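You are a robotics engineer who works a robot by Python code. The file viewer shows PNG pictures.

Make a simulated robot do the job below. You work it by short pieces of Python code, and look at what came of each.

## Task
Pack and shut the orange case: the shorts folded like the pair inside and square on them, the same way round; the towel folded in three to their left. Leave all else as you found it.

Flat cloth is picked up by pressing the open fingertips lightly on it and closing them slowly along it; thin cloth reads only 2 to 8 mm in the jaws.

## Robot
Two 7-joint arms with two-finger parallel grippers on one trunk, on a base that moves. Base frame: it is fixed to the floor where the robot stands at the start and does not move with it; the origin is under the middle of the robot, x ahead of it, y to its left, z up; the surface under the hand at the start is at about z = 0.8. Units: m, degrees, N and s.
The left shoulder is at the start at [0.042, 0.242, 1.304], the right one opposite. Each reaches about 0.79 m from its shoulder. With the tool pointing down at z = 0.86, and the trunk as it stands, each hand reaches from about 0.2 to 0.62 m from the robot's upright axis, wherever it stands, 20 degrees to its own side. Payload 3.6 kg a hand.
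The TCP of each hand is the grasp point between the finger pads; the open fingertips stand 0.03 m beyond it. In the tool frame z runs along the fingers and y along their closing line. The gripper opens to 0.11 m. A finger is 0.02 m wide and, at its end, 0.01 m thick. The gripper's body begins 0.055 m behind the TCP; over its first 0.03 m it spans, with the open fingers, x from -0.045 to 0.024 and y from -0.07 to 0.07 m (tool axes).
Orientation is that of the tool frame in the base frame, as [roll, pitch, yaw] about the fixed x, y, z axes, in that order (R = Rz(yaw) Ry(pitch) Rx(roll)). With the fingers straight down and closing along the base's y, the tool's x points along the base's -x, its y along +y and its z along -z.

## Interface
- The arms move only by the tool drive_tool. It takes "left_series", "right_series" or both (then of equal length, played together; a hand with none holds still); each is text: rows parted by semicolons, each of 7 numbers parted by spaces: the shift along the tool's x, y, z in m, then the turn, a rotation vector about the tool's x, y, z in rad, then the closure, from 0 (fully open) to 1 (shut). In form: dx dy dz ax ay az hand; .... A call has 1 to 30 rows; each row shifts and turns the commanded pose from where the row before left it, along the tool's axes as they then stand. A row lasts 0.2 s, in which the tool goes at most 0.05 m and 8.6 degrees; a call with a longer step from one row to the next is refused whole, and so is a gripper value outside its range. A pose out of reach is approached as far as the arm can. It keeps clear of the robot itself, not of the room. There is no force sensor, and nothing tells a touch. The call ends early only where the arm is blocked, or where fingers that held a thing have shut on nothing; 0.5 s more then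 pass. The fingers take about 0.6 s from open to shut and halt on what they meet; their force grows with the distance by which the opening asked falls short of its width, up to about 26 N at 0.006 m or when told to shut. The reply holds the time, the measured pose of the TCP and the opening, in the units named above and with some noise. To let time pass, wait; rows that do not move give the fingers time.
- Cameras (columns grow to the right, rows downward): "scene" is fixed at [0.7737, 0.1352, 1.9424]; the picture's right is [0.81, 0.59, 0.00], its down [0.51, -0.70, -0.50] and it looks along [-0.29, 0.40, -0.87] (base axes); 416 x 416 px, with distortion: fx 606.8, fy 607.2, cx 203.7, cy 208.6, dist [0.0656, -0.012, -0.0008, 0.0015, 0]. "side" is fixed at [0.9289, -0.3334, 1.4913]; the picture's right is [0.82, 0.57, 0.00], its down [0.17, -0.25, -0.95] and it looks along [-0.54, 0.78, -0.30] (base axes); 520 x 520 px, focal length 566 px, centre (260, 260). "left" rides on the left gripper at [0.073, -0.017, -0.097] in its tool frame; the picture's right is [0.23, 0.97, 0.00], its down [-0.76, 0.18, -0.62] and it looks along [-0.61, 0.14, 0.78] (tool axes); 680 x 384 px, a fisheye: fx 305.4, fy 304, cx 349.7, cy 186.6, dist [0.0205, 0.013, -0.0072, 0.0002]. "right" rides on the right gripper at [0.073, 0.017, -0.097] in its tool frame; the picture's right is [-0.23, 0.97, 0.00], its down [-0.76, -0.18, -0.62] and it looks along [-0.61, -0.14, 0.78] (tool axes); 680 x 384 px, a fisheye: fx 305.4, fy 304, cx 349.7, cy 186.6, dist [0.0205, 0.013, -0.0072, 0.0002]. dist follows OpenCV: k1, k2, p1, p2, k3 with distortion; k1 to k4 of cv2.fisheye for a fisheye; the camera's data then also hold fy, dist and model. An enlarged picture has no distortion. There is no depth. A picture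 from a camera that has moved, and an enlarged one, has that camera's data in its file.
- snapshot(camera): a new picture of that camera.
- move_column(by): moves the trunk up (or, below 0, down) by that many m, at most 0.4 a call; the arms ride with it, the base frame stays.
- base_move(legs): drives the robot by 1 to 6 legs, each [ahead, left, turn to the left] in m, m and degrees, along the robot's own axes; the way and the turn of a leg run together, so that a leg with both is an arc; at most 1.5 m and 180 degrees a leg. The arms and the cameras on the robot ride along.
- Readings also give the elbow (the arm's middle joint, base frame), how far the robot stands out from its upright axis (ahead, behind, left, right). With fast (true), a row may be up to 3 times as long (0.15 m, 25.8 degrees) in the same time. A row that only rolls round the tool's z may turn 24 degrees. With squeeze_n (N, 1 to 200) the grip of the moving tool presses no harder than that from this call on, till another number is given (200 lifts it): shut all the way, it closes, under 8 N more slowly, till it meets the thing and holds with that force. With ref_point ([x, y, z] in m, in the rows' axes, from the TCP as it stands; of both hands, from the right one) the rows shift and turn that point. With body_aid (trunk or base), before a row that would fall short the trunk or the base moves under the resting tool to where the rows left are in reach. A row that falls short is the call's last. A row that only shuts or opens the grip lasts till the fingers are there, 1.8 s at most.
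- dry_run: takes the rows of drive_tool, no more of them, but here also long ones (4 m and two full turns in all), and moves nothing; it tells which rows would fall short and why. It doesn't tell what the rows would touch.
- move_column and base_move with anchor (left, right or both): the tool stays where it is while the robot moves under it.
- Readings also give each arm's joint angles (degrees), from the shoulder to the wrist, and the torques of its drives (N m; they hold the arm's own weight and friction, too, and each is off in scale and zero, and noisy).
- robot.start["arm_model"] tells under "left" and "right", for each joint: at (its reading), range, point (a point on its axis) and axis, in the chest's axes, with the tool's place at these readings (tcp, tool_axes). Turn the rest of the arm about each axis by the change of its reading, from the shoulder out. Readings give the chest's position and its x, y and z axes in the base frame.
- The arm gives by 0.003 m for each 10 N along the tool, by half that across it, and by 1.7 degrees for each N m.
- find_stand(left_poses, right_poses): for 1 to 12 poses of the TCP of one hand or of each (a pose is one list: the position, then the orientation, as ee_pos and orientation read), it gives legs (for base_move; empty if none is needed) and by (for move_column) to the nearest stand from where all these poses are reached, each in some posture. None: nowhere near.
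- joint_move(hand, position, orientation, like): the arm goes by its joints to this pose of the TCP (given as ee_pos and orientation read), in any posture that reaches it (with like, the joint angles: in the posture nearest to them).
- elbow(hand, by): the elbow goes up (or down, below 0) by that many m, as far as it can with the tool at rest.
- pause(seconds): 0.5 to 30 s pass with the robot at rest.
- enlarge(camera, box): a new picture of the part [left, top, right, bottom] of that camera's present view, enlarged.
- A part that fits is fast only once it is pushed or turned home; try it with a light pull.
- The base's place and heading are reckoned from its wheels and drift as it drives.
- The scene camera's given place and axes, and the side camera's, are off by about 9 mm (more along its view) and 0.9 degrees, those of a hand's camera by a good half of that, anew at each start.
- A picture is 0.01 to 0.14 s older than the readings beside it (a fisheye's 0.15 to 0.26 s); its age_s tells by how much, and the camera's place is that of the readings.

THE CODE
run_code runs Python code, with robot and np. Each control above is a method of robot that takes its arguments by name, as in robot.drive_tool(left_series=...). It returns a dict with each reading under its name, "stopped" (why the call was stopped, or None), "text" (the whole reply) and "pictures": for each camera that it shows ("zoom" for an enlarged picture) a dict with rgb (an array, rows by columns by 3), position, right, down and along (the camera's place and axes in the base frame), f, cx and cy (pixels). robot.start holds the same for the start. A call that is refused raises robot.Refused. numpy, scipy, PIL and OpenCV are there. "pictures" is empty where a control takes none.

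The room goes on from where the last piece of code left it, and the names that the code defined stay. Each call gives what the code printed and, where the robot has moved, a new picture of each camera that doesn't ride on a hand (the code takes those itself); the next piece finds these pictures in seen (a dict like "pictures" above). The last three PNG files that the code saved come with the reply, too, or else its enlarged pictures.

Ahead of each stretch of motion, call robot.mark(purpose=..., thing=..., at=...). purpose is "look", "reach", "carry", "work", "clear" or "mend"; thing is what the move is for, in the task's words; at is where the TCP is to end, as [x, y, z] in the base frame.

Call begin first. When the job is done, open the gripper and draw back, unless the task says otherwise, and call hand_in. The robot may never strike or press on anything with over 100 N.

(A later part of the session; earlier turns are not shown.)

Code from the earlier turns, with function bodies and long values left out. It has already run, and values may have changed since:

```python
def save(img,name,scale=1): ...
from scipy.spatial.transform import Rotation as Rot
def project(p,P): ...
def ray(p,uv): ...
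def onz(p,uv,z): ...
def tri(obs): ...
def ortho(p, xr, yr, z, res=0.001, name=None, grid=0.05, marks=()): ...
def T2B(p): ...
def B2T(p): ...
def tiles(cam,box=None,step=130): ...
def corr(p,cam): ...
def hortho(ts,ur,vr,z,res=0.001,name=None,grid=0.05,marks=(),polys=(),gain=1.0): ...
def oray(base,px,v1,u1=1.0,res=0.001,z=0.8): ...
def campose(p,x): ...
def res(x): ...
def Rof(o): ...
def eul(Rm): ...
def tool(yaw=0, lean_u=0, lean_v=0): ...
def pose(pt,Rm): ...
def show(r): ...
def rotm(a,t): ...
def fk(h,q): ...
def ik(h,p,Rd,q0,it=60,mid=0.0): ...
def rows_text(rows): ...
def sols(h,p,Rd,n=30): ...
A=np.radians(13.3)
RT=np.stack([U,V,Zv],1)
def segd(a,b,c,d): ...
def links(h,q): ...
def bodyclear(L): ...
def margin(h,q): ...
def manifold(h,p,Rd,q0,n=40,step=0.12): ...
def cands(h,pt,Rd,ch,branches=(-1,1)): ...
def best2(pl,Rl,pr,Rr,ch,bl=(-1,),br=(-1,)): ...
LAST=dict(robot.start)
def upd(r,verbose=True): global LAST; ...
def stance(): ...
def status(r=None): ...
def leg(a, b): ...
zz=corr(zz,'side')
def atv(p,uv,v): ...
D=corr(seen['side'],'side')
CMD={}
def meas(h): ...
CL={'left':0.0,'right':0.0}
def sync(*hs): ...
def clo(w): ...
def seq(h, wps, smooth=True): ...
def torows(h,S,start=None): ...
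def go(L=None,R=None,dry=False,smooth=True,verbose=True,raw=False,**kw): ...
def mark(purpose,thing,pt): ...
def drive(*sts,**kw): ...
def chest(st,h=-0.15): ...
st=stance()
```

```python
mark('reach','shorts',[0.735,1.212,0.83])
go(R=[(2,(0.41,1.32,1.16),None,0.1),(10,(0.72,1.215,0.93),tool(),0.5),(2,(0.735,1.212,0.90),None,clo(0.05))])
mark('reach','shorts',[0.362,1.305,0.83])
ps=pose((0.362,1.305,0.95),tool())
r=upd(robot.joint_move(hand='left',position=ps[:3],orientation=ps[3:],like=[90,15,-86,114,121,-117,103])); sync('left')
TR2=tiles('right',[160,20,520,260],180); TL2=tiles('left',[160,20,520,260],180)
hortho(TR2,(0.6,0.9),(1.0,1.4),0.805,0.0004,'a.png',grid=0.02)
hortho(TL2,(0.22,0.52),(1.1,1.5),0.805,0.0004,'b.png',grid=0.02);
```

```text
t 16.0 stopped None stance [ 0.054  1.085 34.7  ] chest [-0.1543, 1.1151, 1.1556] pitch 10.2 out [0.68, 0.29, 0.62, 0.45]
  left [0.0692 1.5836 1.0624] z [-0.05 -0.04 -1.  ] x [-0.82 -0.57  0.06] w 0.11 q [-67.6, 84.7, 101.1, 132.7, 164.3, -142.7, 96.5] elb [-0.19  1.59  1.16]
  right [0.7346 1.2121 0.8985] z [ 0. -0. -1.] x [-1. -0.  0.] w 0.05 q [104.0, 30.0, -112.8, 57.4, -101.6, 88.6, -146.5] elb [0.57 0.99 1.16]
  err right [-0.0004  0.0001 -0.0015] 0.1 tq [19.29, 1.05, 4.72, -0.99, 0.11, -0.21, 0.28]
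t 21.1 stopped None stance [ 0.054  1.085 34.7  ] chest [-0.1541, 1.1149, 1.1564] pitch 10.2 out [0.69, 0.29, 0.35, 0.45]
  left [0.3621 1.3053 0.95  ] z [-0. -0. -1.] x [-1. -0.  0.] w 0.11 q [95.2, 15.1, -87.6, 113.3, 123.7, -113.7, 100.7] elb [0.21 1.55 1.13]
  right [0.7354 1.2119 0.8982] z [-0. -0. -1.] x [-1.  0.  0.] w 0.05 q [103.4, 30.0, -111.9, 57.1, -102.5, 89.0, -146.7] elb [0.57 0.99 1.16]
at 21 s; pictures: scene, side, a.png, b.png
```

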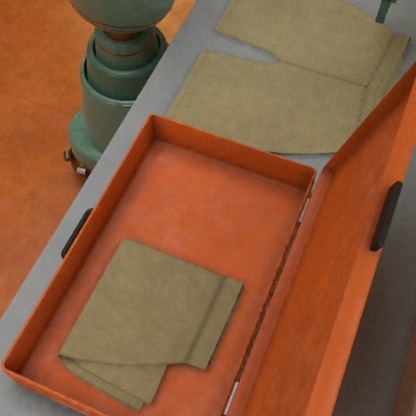

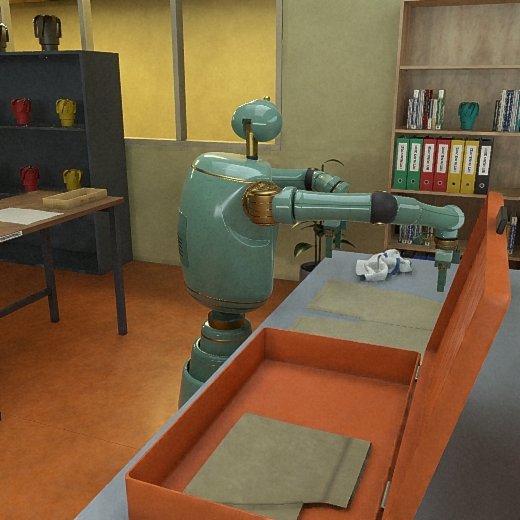

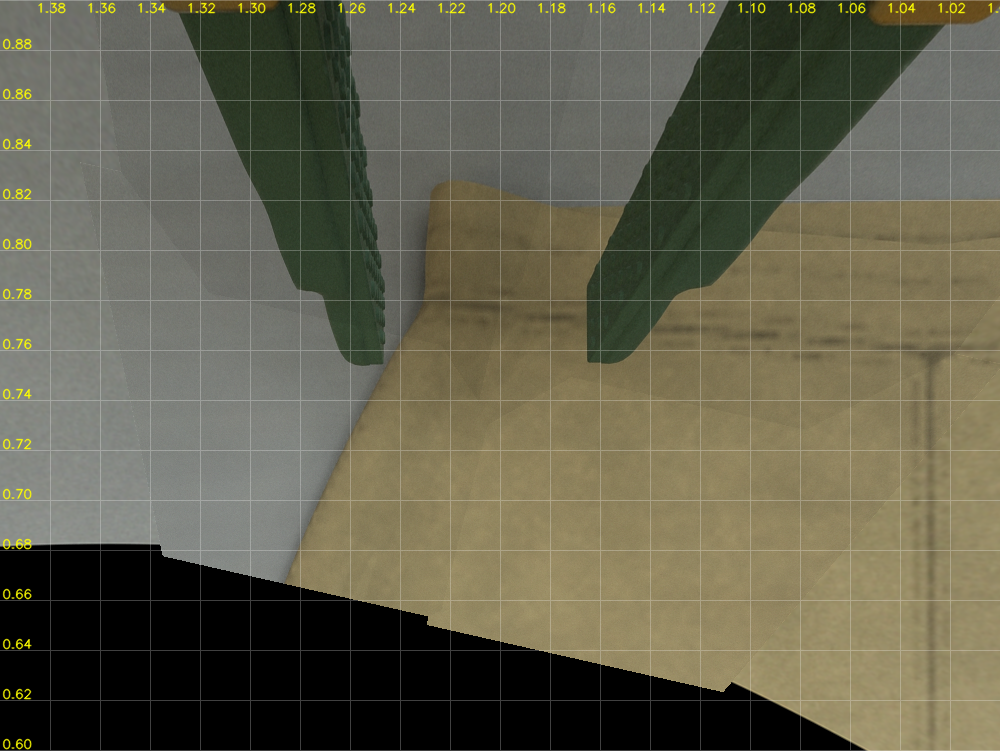

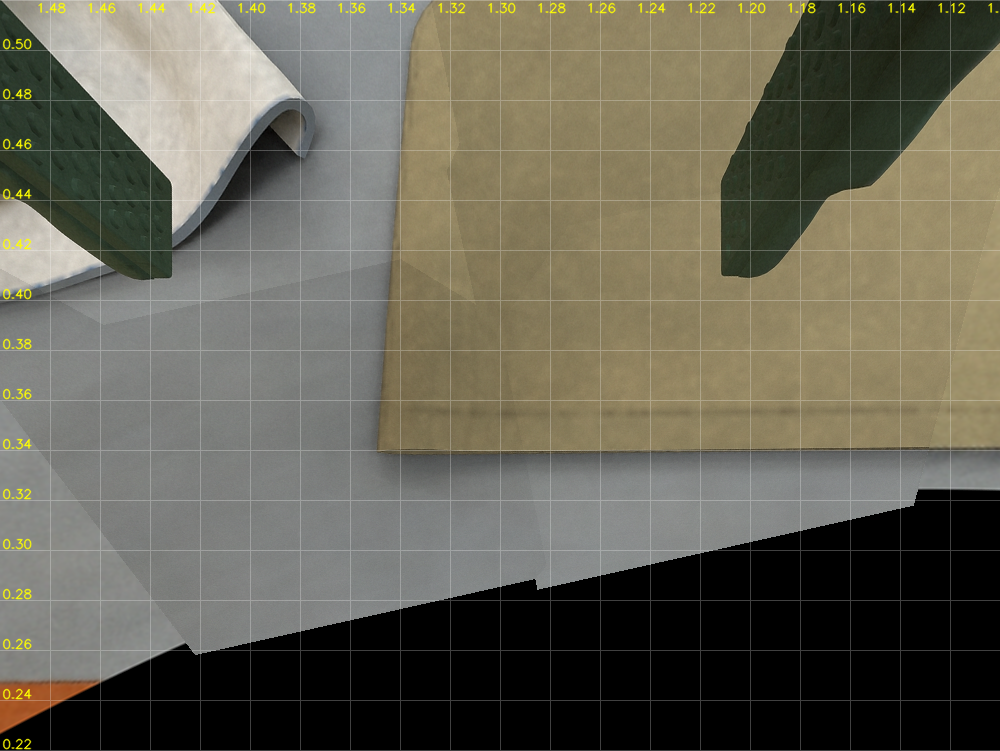

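```python
def tipcheck(ts,h,z):
    p=corr(ts['base'],h); P,Rm=meas(h); w=LAST[h+'_grip_width']
    for sy in(1,-1):
        for sx in (1,-1):
            X=T2B(P)+Rm@np.array([0.01*sx,sy*w/2,0.03]); o=p['position']; d=X-o
            print(h,sy,sx,B2T(o+d*(z-o[2])/d[2]).round(4))
tipcheck(TR2,'right',0.805); tipcheck(TL2,'left',0.805)
```

```text
right 1 1 [0.7587 1.2407 0.805 ]
right 1 -1 [0.7887 1.2406 0.805 ]
right -1 1 [0.7587 1.1657 0.805 ]
right -1 -1 [0.7886 1.1657 0.805 ]
left 1 1 [0.4046 1.426  0.805 ]
left 1 -1 [0.4427 1.4259 0.805 ]
left -1 1 [0.4048 1.2163 0.805 ]
left -1 -1 [0.4429 1.2163 0.805 ]
at 21 s; pictures: none, as the robot has not moved
```

```python
def jac(h):
    q=np.radians(LAST[h+'_joint angles']); P,Rm,pts,axs=fk(h,q); ca=np.array(LAST['chest axes']).T
    return (RT.T@ca@np.cross(axs,P-pts).T)
def force(h,t0):
    dt=np.array(LAST[h+'_joint torques'])-np.array(t0); J=jac(h)
    return -np.linalg.lstsq(J.T,dt,rcond=None)[0]
TQ={h:list(LAST[h+'_joint torques']) for h in('left','right')}
mark('reach','shorts',[0.362,1.308,0.829])
go(L=[(4,(0.362,1.308,0.86),None,clo(0.05)),(2,(0.362,1.308,0.838),None,None),(2,(0.362,1.308,0.829),None,None)],
   R=[(4,(0.735,1.215,0.86),None,clo(0.05)),(2,(0.735,1.215,0.838),None,None),(2,(0.735,1.215,0.829),None,None)])
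for h in TQ: print(h,force(h,TQ[h]).round(1))
def handpic(h,name,box=(250,60,450,230),s=1.3):
    z=robot.enlarge(camera=h,box=list(box))['pictures']['zoom']; save(z['rgb'][::-1,::-1].copy(),name,s); return z
handpic('left','a.png'); handpic('right','b.png');
```

```text
t 23.1 stopped None stance [ 0.054  1.085 34.7  ] chest [-0.155, 1.1145, 1.1555] pitch 10.2 out [0.69, 0.29, 0.35, 0.43]
  left [0.3627 1.3079 0.8316] z [-0. -0. -1.] x [-1.  0.  0.] w 0.0504 q [78.5, 15.4, -91.9, 107.8, 102.5, -108.2, 92.6] elb [0.19 1.54 1.04]
  right [0.735 1.215 0.829] z [ 0. -0. -1.] x [-1. -0. -0.] w 0.05 q [94.9, 26.5, -110.8, 50.1, -102.1, 82.2, -146.5] elb [0.56 1.   1.12]
  err left [ 0.0007 -0.0001  0.0026] 0.2 tq [10.84, -0.02, 3.71, 0.78, -0.3, 0.18, 0.0]
  err right [ 0. -0.  0.] 0.1 tq [16.23, 1.15, 3.01, -0.07, 0.41, -0.02, 0.32]
left [3.5 1.9 5.4]
right [2.8 2.  3.4]
at 23 s; pictures: scene, side, a.png, b.png
```

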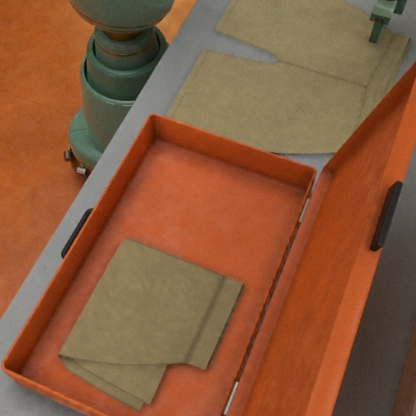

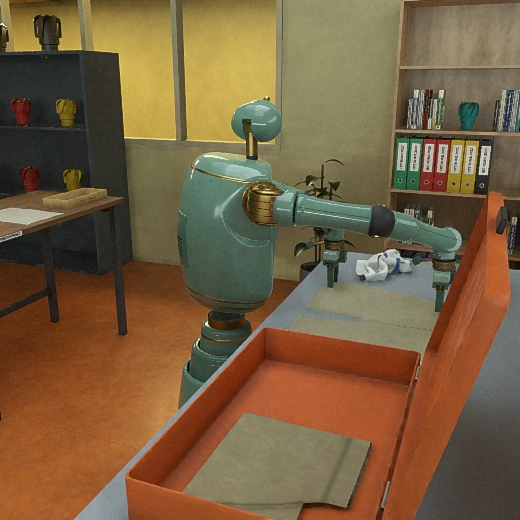

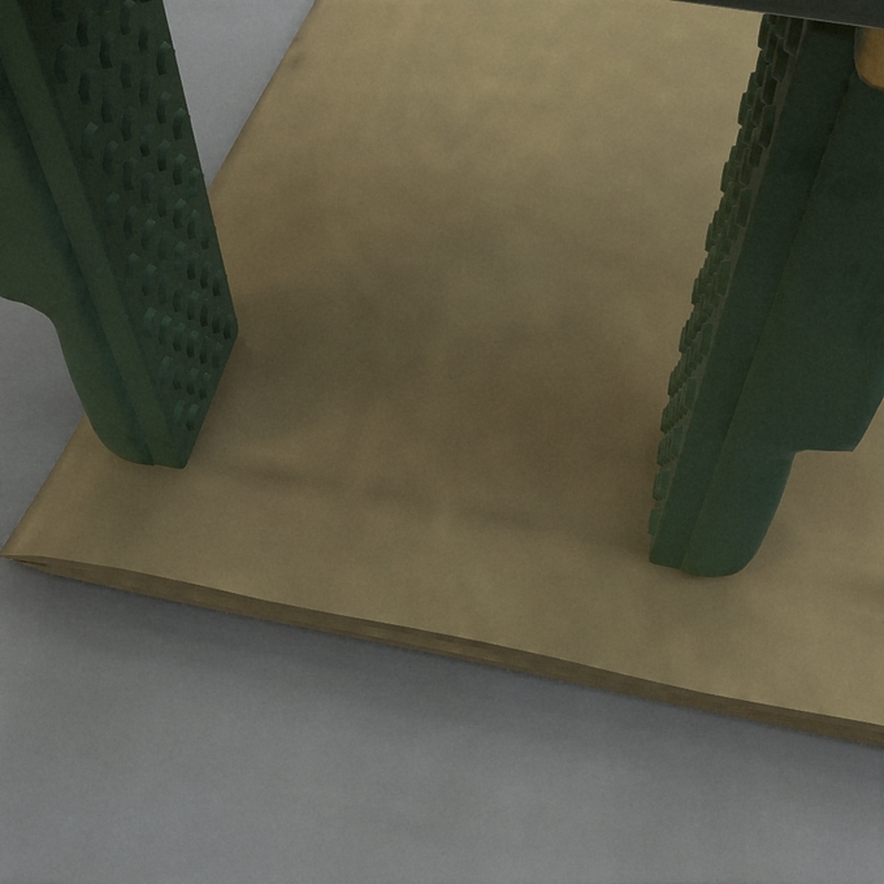

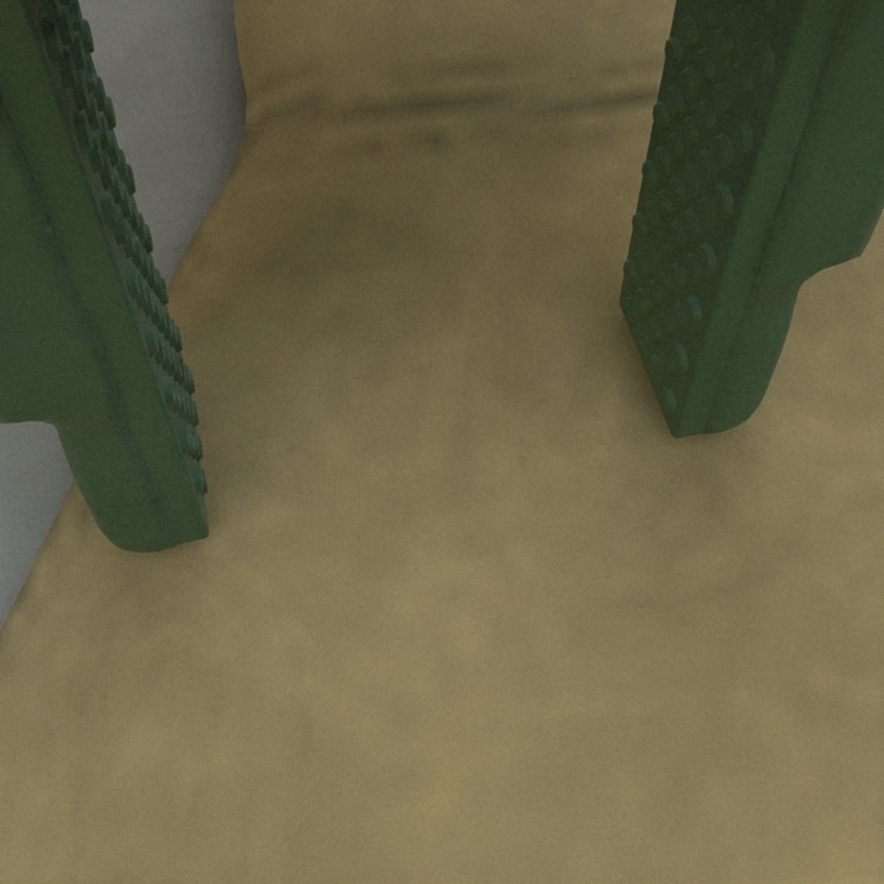

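```python
mark('reach','shorts',[0.362,1.308,0.829])
go(L=[(1,None,None,None),(8,None,None,1.0),(2,None,None,None)],R=[(1,(0.735,1.215,0.8265),None,None),(8,None,None,1.0),(2,None,None,None)],smooth=False)
for h in TQ: print(h,force(h,TQ[h]).round(1))
handpic('left','a.png',(220,30,480,260)); handpic('right','b.png',(220,30,480,260));
hortho(tiles('scene',[140,0,416,180],140),(0.2,1.0),(0.6,1.4),0.805,0.001,'c.png');
```

```text
t 26.4 stopped None stance [ 0.054  1.085 34.7  ] chest [-0.1553, 1.1141, 1.1553] pitch 10.2 out [0.69, 0.29, 0.35, 0.43]
  left [0.3627 1.3076 0.8317] z [ 0. -0. -1.] x [-1.  0. -0.] w 0.0043 q [78.4, 15.5, -91.9, 107.9, 102.2, -107.9, 92.5] elb [0.19 1.54 1.04]
  right [0.7343 1.215  0.8291] z [ 0.  0. -1.] x [-1.  0.  0.] w 0.0084 q [94.9, 26.6, -110.6, 50.2, -101.9, 82.1, -146.4] elb [0.56 1.   1.12]
  err left [ 0.0007 -0.0004  0.0027] 0.5 tq [11.24, 1.4, 2.99, 0.92, -0.05, -0.25, 0.05]
  err right [-0.0007 -0.      0.0026] 0.1 tq [14.62, 1.48, 2.53, -0.93, -0.03, -0.57, 0.21]
left [ 7.3 -1.4  3.4]
right [-1.3  0.3  8.7]
at 26 s; pictures: scene, side, a.png, b.png, c.png
```

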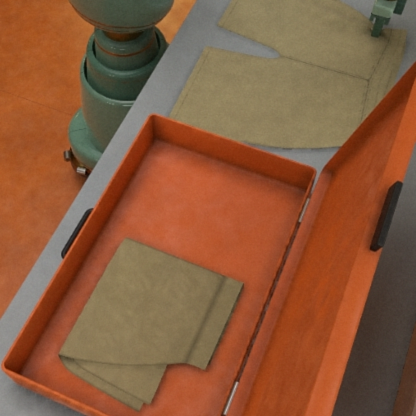

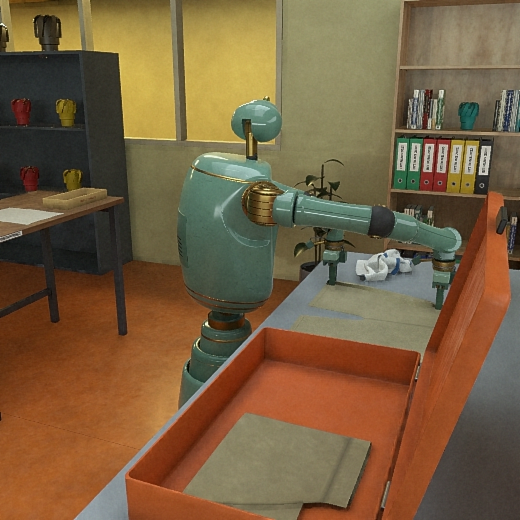

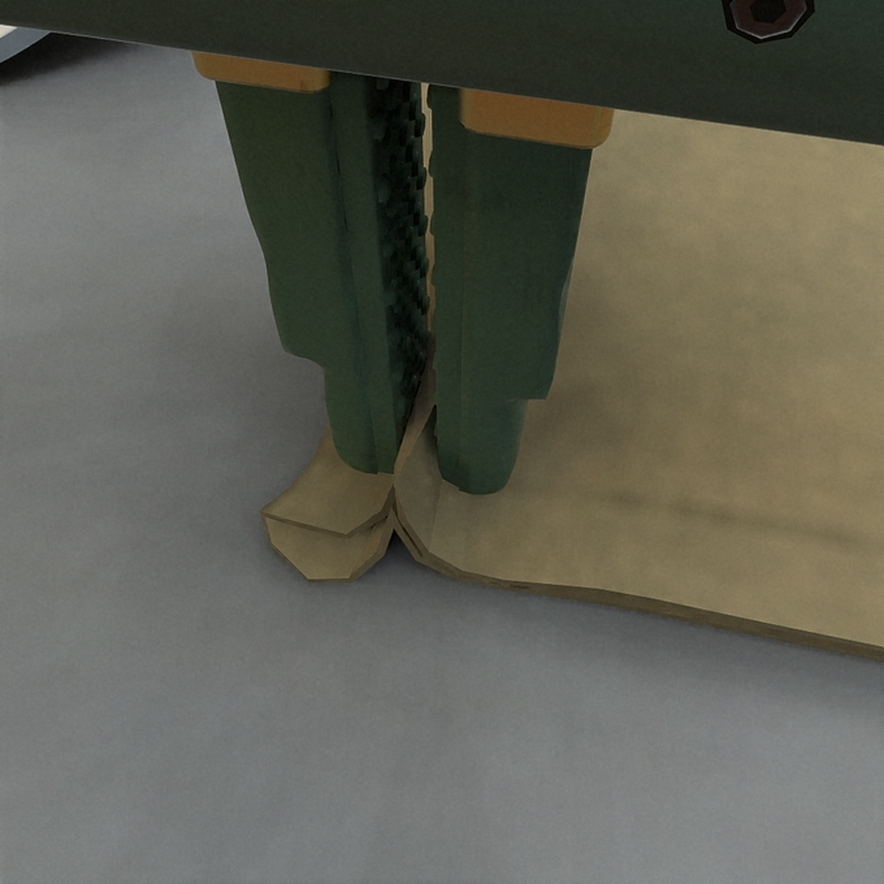

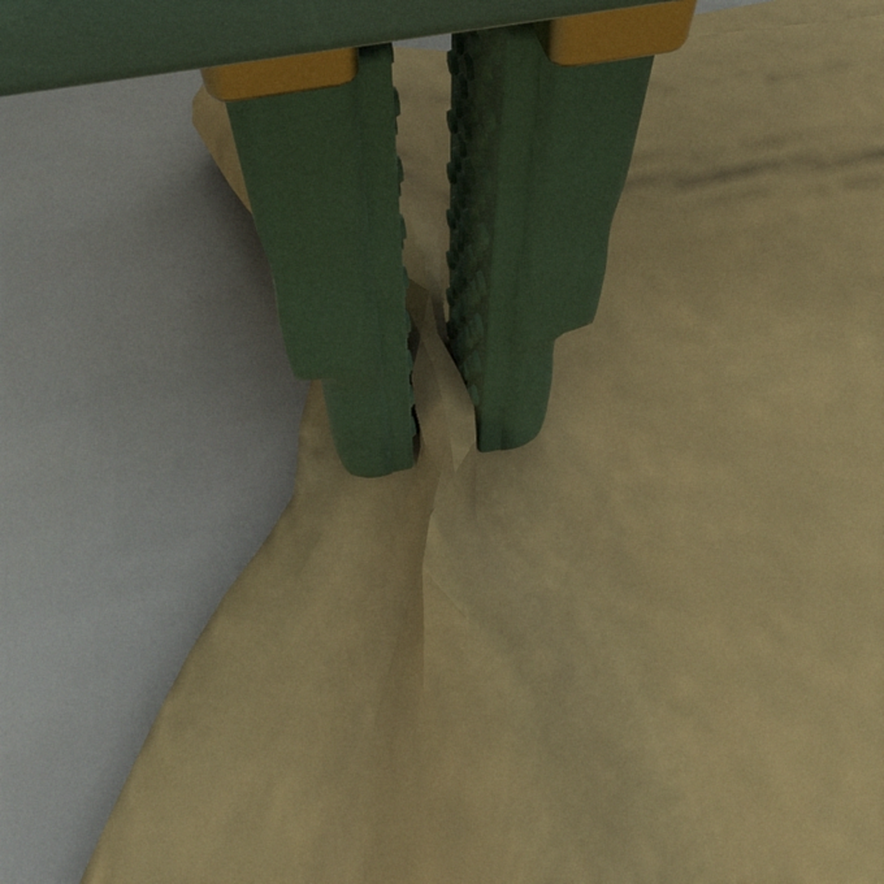

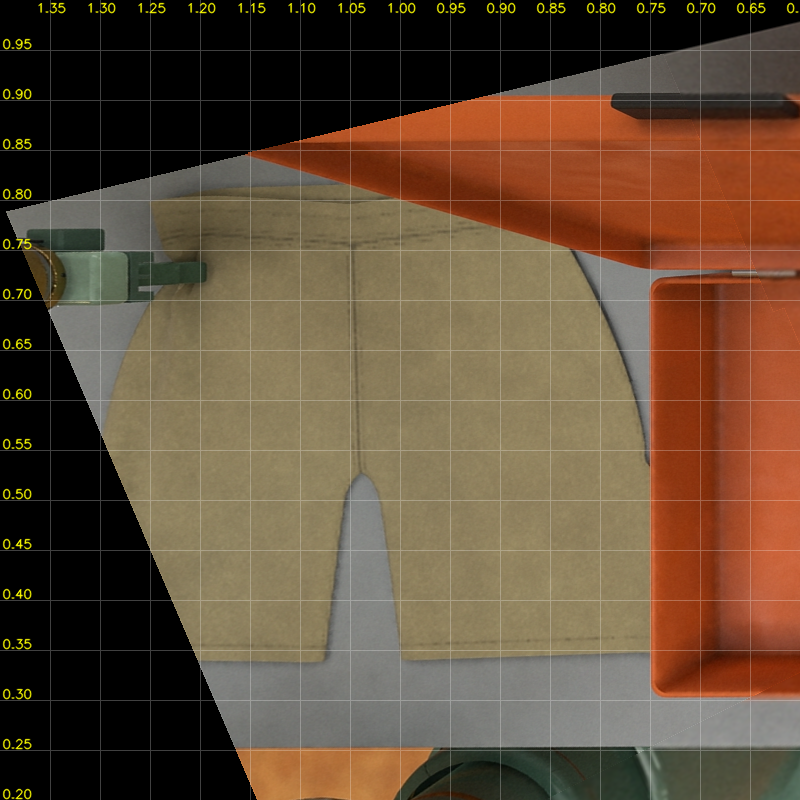

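```python
mark('work','shorts',[0.371,0.782,0.855])
go(L=[(2,(0.364,1.303,0.86),None,None),(3,(0.370,1.275,0.93),None,None),(3,(0.378,1.215,0.985),None,None)],
   R=[(2,(0.735,1.213,0.845),None,None),(3,(0.737,1.205,0.875),None,None),(3,(0.740,1.19,0.905),None,None)])
z=robot.enlarge(camera='side',box=[270,220,470,380])['pictures']['zoom']; save(z['rgb'],'a.png',2)
```

```text
t 28.5 stopped None stance [ 0.054  1.085 34.7  ] chest [-0.1542, 1.1149, 1.1561] pitch 10.2 out [0.68, 0.29, 0.3, 0.47]
  left [0.3781 1.2144 0.9846] z [-0.  0. -1.] x [-1.  0.  0.] w 0.0043 q [101.1, -1.2, -86.8, 105.2, 129.3, -113.6, 109.1] elb [0.26 1.48 1.16]
  right [0.7406 1.1896 0.9035] z [-0.  0. -1.] x [-1.  0.  0.] w 0.0073 q [104.6, 33.9, -112.2, 60.5, -102.8, 89.0, -147.1] elb [0.57 0.96 1.16]
  err left [ 0.0001 -0.0006 -0.0004] 0.2 tq [13.45, 1.04, 6.58, -0.41, -0.19, 0.13, -0.08]
  err right [ 0.0006 -0.0004 -0.0015] 0.2 tq [18.35, -0.03, 5.1, -1.51, 0.19, -0.16, 0.2]
at 29 s; pictures: scene, side, a.png
```

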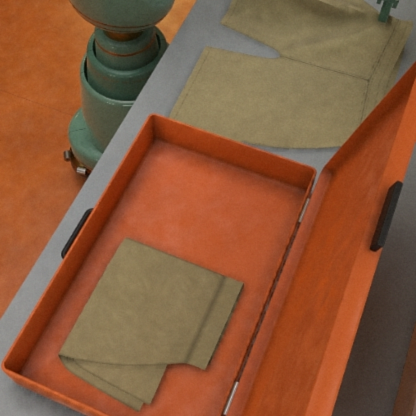

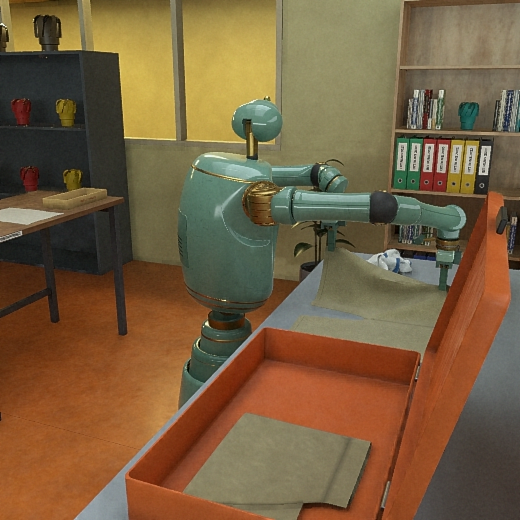

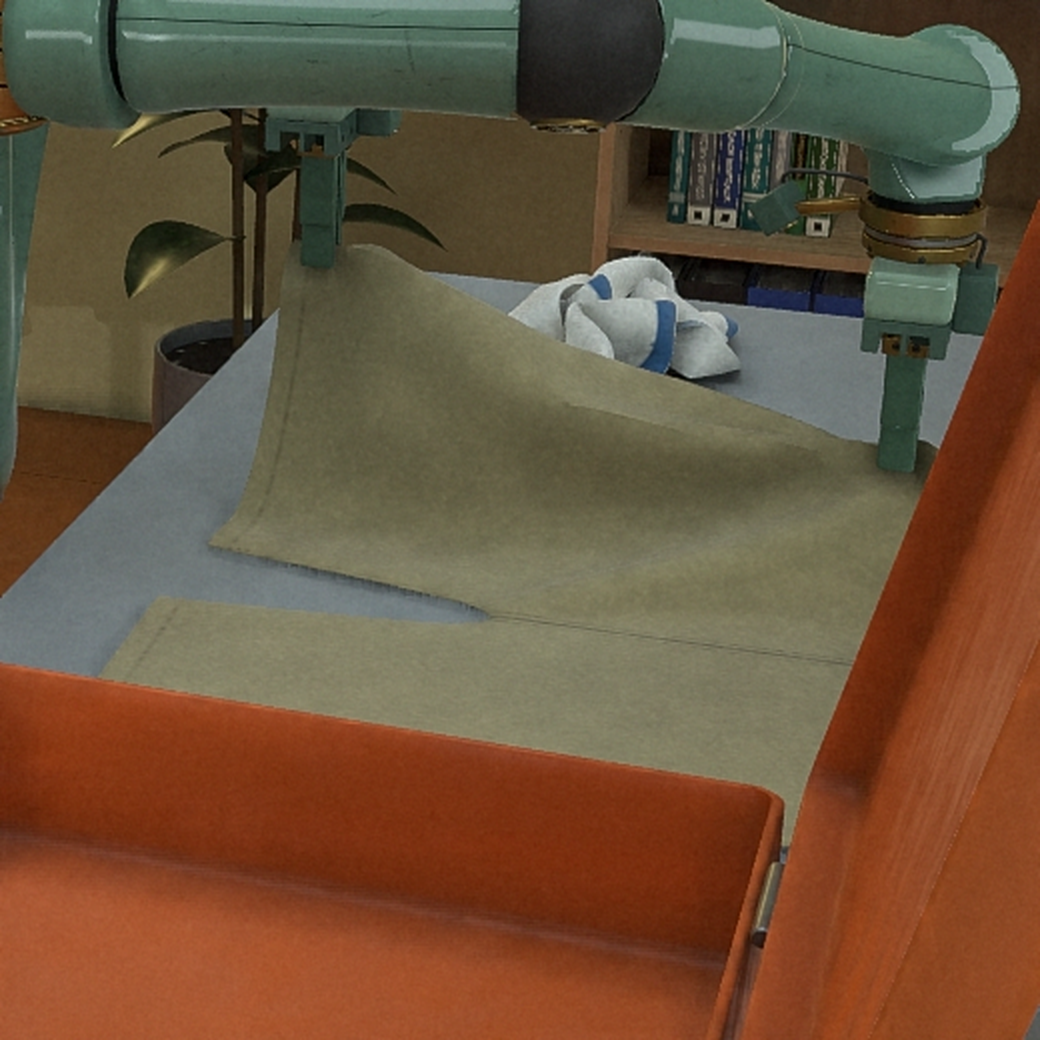

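```python
st=stance()
drive((st[0],st[1]-0.28,st[2]))
z=robot.enlarge(camera='side',box=[270,220,470,380])['pictures']['zoom']; save(z['rgb'],'a.png',2)
hortho(tiles('scene',[140,0,416,180],140),(0.2,1.0),(0.6,1.4),0.805,0.001,'b.png');
go(L=[(4,(0.372,0.83,0.94),None,None),(3,(0.371,0.782,0.86),None,None)],R=[(4,(0.744,0.895,0.885),tool(0,0,15),None),(3,(0.745,0.875,0.855),tool(0,0,30),None)],dry=True);
```

```text
t 32.5 stopped None stance [ 0.055  0.806 35.2  ] chest [-0.0896, 0.8421, 1.1563] pitch 10.2 out [0.68, 0.33, 0.3, 0.47]
  left [0.3779 0.935  0.9846] z [-0. -0. -1.] x [-1. -0.  0.] w 0.0043 q [101.1, -1.1, -86.8, 105.3, 129.3, -113.6, 109.1] elb [0.26 1.2  1.16]
  right [0.7407 0.9111 0.903 ] z [-0. -0. -1.] x [-1. -0.  0.] w 0.0073 q [104.5, 33.8, -112.2, 60.4, -102.8, 89.0, -147.2] elb [0.57 0.69 1.16]
DRY 7 rows, max step {'left': (np.float64(0.031), np.float64(0.0)), 'right': (np.float64(0.012), np.float64(5.0))} left hand would fall short: row 7 (row 7: joint 2 at its end (1 is at the shoulder); short by 0.029 m and 0.0 degrees; no clear posture reaches the last pose from here; it does with the base -0.1 m ahead and 0.0 to the left; it does with the tool turned by [-15.0, -3.0, 0.0] degrees about the base axes; with body_aid the robot looks for a place from which the rows are in reach)
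at 33 s; pictures: scene, side, a.png, b.png
```

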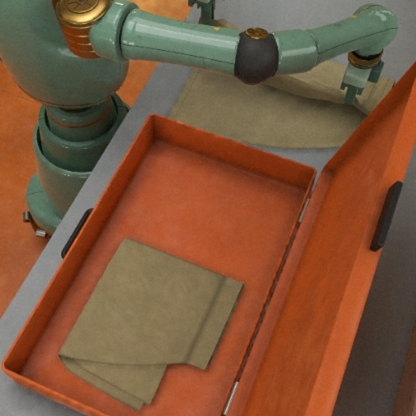

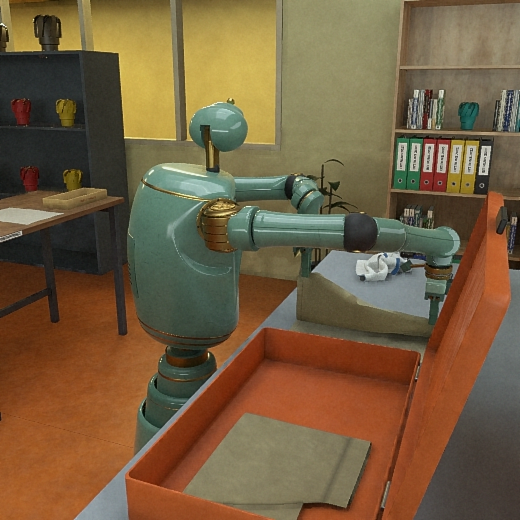

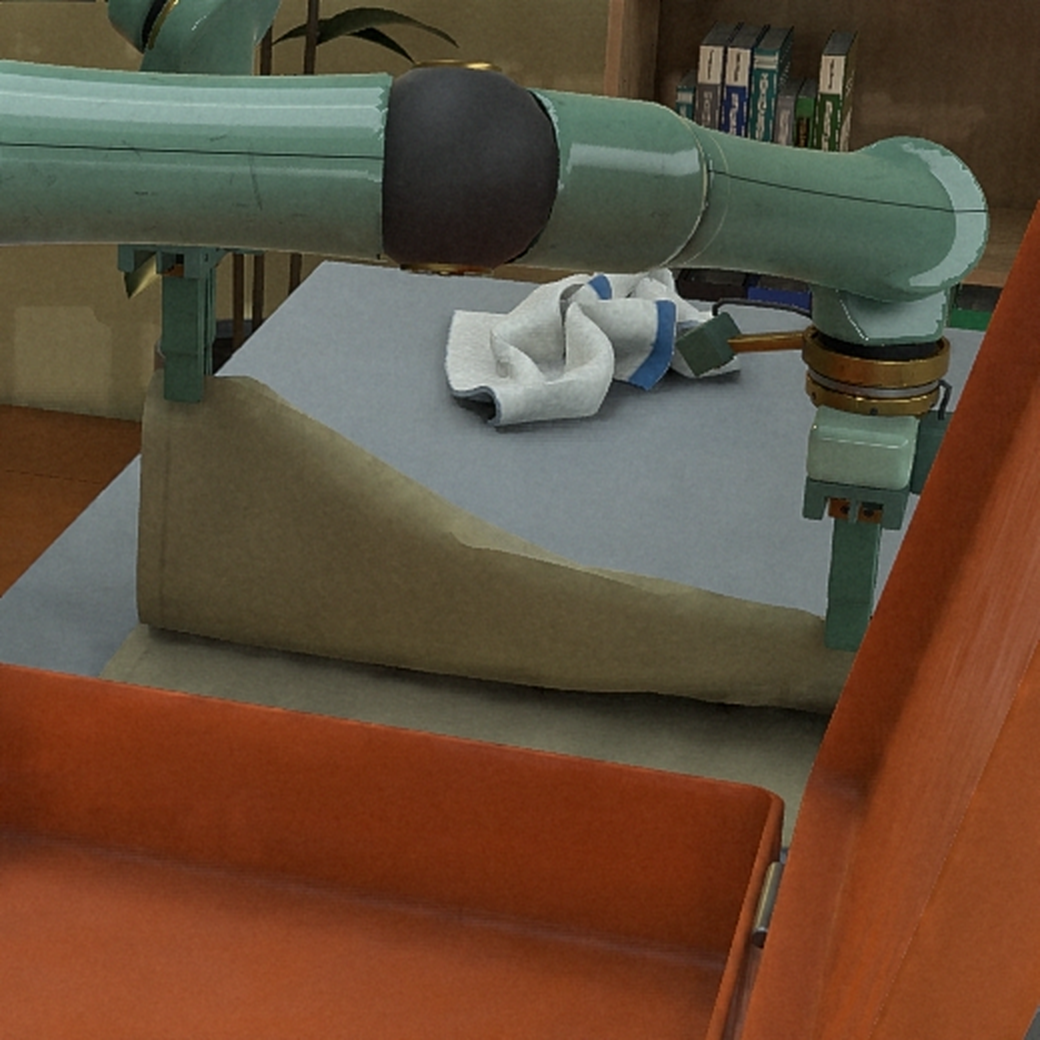

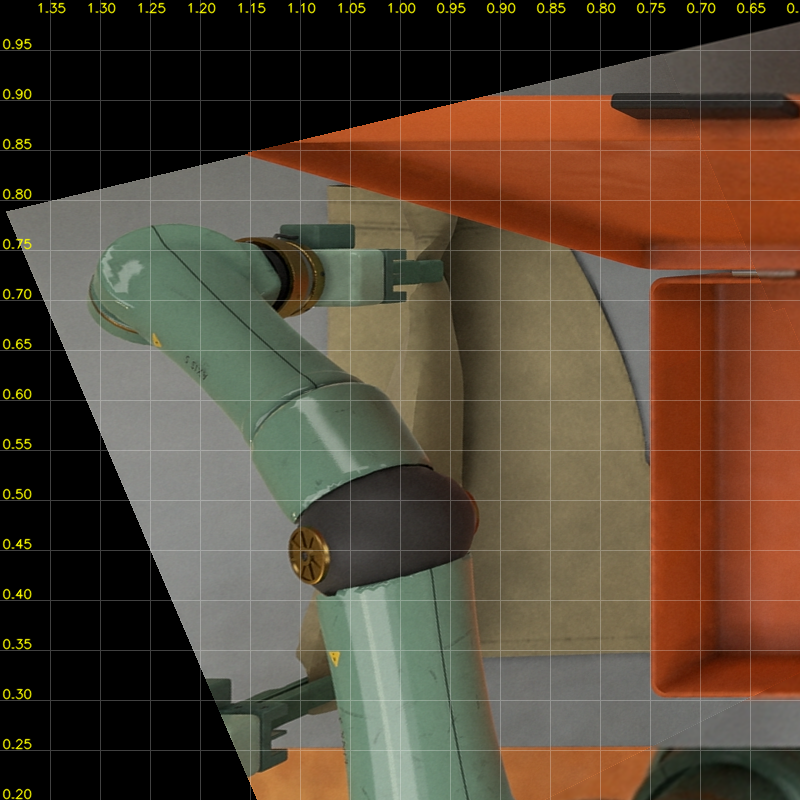

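```python
st=stance()
drive((st[0]-0.005,st[1]-0.075,st[2]),anchor='both')
go(L=[(4,(0.372,0.83,0.94),None,None),(3,(0.371,0.782,0.86),None,None)],R=[(4,(0.744,0.89,0.885),tool(0,0,20),None),(3,(0.745,0.865,0.86),tool(0,0,40),None)],dry=True);
```

```text
t 35.5 stopped None stance [ 0.05   0.729 35.   ] chest [-0.0765, 0.7704, 1.1553] pitch 10.2 out [0.72, 0.31, 0.32, 0.37]
  left [0.379  0.9369 0.984 ] z [-0. -0. -1.] x [-1. -0.  0.] w 0.0043 q [99.5, 10.4, -85.2, 107.8, 129.7, -116.3, 101.4] elb [0.22 1.18 1.15]
  right [0.7415 0.9138 0.9024] z [-0. -0. -1.] x [-1. -0.  0.] w 0.0073 q [100.3, 15.4, -111.4, 33.5, -99.9, 93.9, -157.1] elb [0.54 0.71 1.14]
DRY 7 rows, max step {'left': (np.float64(0.031), np.float64(0.0)), 'right': (np.float64(0.012), np.float64(6.7))} every row is in reach
at 36 s; pictures: scene, side
```

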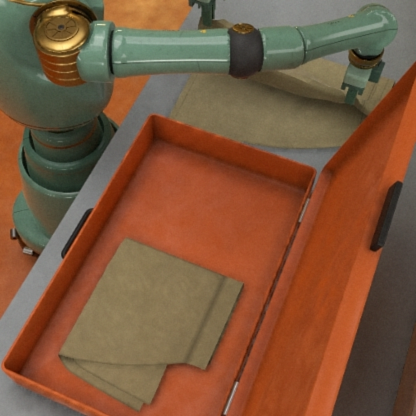

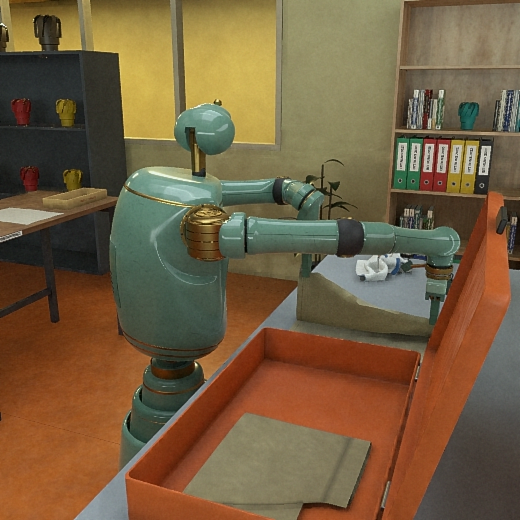

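```python
mark('work','shorts',[0.371,0.784,0.855])
go(L=[(4,(0.374,0.845,0.945),None,None),(3,(0.371,0.795,0.88),None,None),(2,(0.371,0.784,0.857),None,None)],R=[(4,(0.743,0.895,0.888),tool(0,0,12),None),(3,(0.744,0.879,0.865),tool(0,0,22),None),(2,(0.744,0.874,0.855),tool(0,0,25),None)])
hortho(tiles('scene',[140,0,416,180],140),(0.2,1.0),(0.6,1.4),0.81,0.001,'a.png')
hortho(tiles('left',[120,0,680,280],190),(0.25,0.9),(0.6,1.2),0.81,0.0007,'b.png')
hortho(tiles('right',[120,0,680,280],190),(0.4,0.95),(0.6,1.2),0.81,0.0007,'c.png');
```

```text
t 38.3 stopped None stance [ 0.05   0.729 35.   ] chest [-0.0761, 0.7703, 1.1548] pitch 10.3 out [0.69, 0.31, 0.31, 0.48]
  left [0.3711 0.7843 0.8574] z [ 0.  0. -1.] x [-1. -0. -0.] w 0.0043 q [83.8, -13.7, -97.2, 95.4, 107.8, -107.3, 109.7] elb [0.27 1.06 1.06]
  right [0.7436 0.8741 0.8555] z [-0.    0.42 -0.91] x [-1. -0.  0.] w 0.0076 q [89.9, 40.2, -95.9, 61.3, -91.7, 64.5, -148.3] elb [0.57 0.58 1.1 ]
  err left [0.0001 0.0003 0.0004] 0.3 tq [11.33, -2.97, 6.25, 2.35, 0.41, 0.42, -0.04]
  err right [-0.0004  0.0001  0.0005] 0.2 tq [18.95, 2.69, 5.7, -0.26, 0.15, -0.7, 0.28]
at 39 s; pictures: scene, side, a.png, b.png, c.png
```

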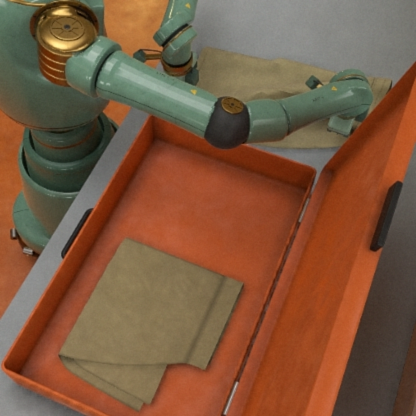

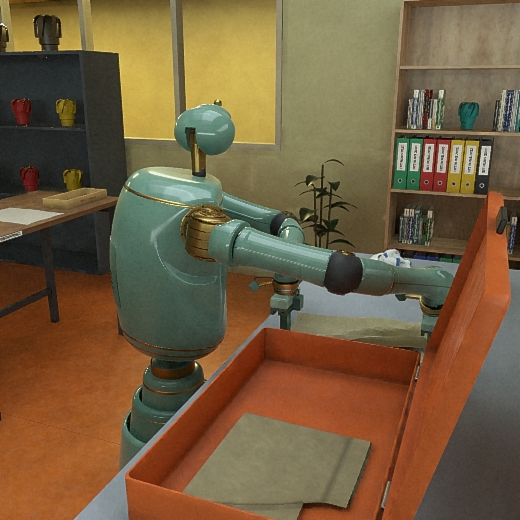

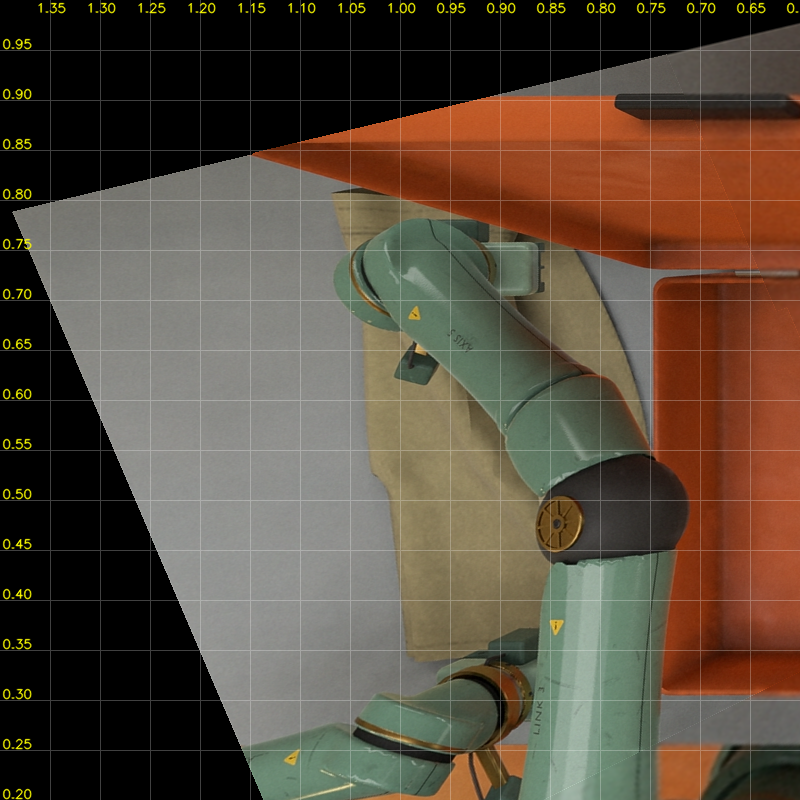

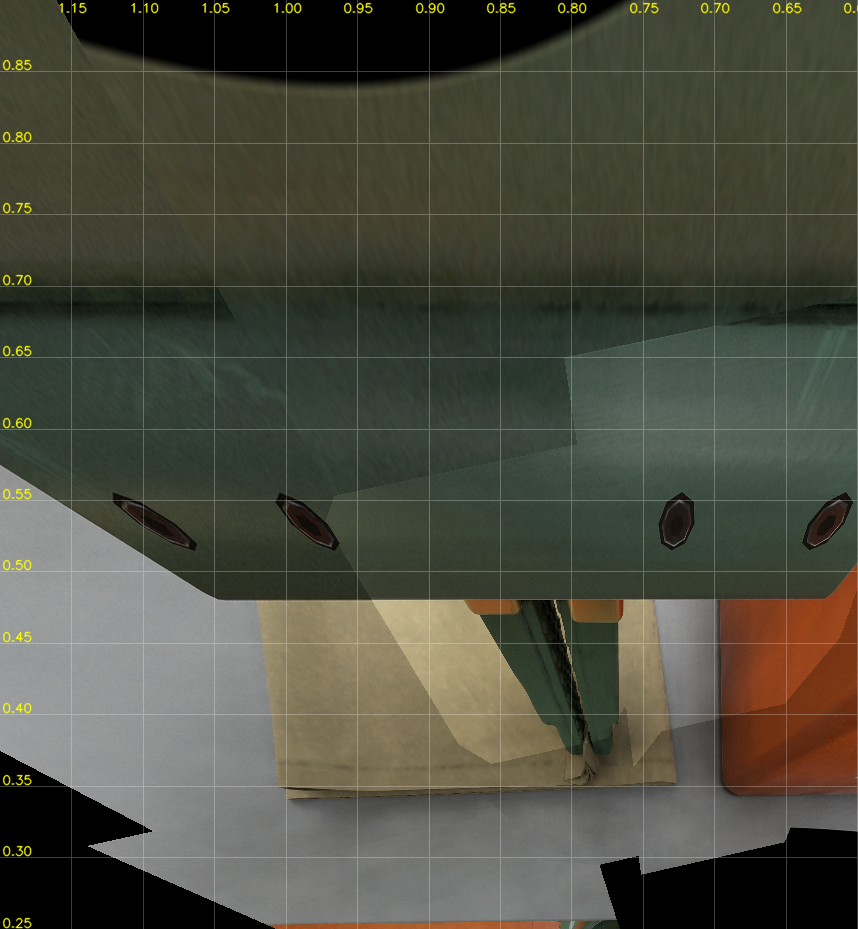

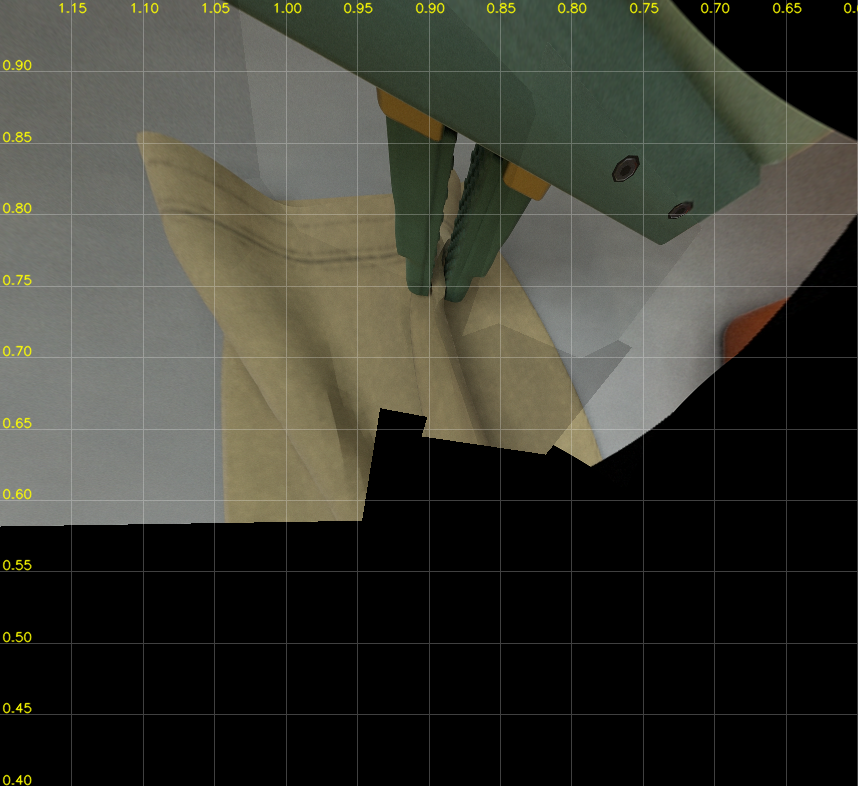

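```python
mark('clear','shorts',[0.371,0.77,0.88])
go(L=[(2,(0.371,0.781,0.858),None,clo(0.025)),(3,(0.371,0.768,0.866),None,clo(0.05))],R=[(2,(0.744,0.868,0.855),None,clo(0.03)),(3,(0.744,0.852,0.864),tool(0,0,18),clo(0.05))])
handpic('left','a.png',(170,30,530,260)); handpic('right','b.png',(170,30,530,260));
z=robot.enlarge(camera='side',box=[270,250,450,380])['pictures']['zoom']; save(z['rgb'],'c.png',2)
```

```text
t 40.1 stopped None stance [ 0.05   0.729 35.   ] chest [-0.0761, 0.7702, 1.1548] pitch 10.3 out [0.68, 0.31, 0.31, 0.49]
  left [0.3707 0.7675 0.8661] z [-0.  0. -1.] x [-1. -0.  0.] w 0.0501 q [85.0, -16.6, -97.0, 93.8, 109.6, -107.6, 111.1] elb [0.28 1.04 1.07]
  right [0.7444 0.8514 0.8638] z [-0.    0.31 -0.95] x [-1. -0.  0.] w 0.0505 q [94.0, 41.0, -100.4, 63.0, -96.0, 70.7, -146.7] elb [0.57 0.57 1.12]
  err left [-0.0003 -0.0005  0.0001] 0.2 tq [11.47, -2.22, 5.93, 1.06, -0.26, 0.1, -0.04]
  err right [ 0.0004 -0.0006 -0.0002] 0.0 tq [18.19, 1.9, 5.56, 0.18, 0.32, -0.21, 0.27]
at 40 s; pictures: scene, side, a.png, b.png, c.png
```

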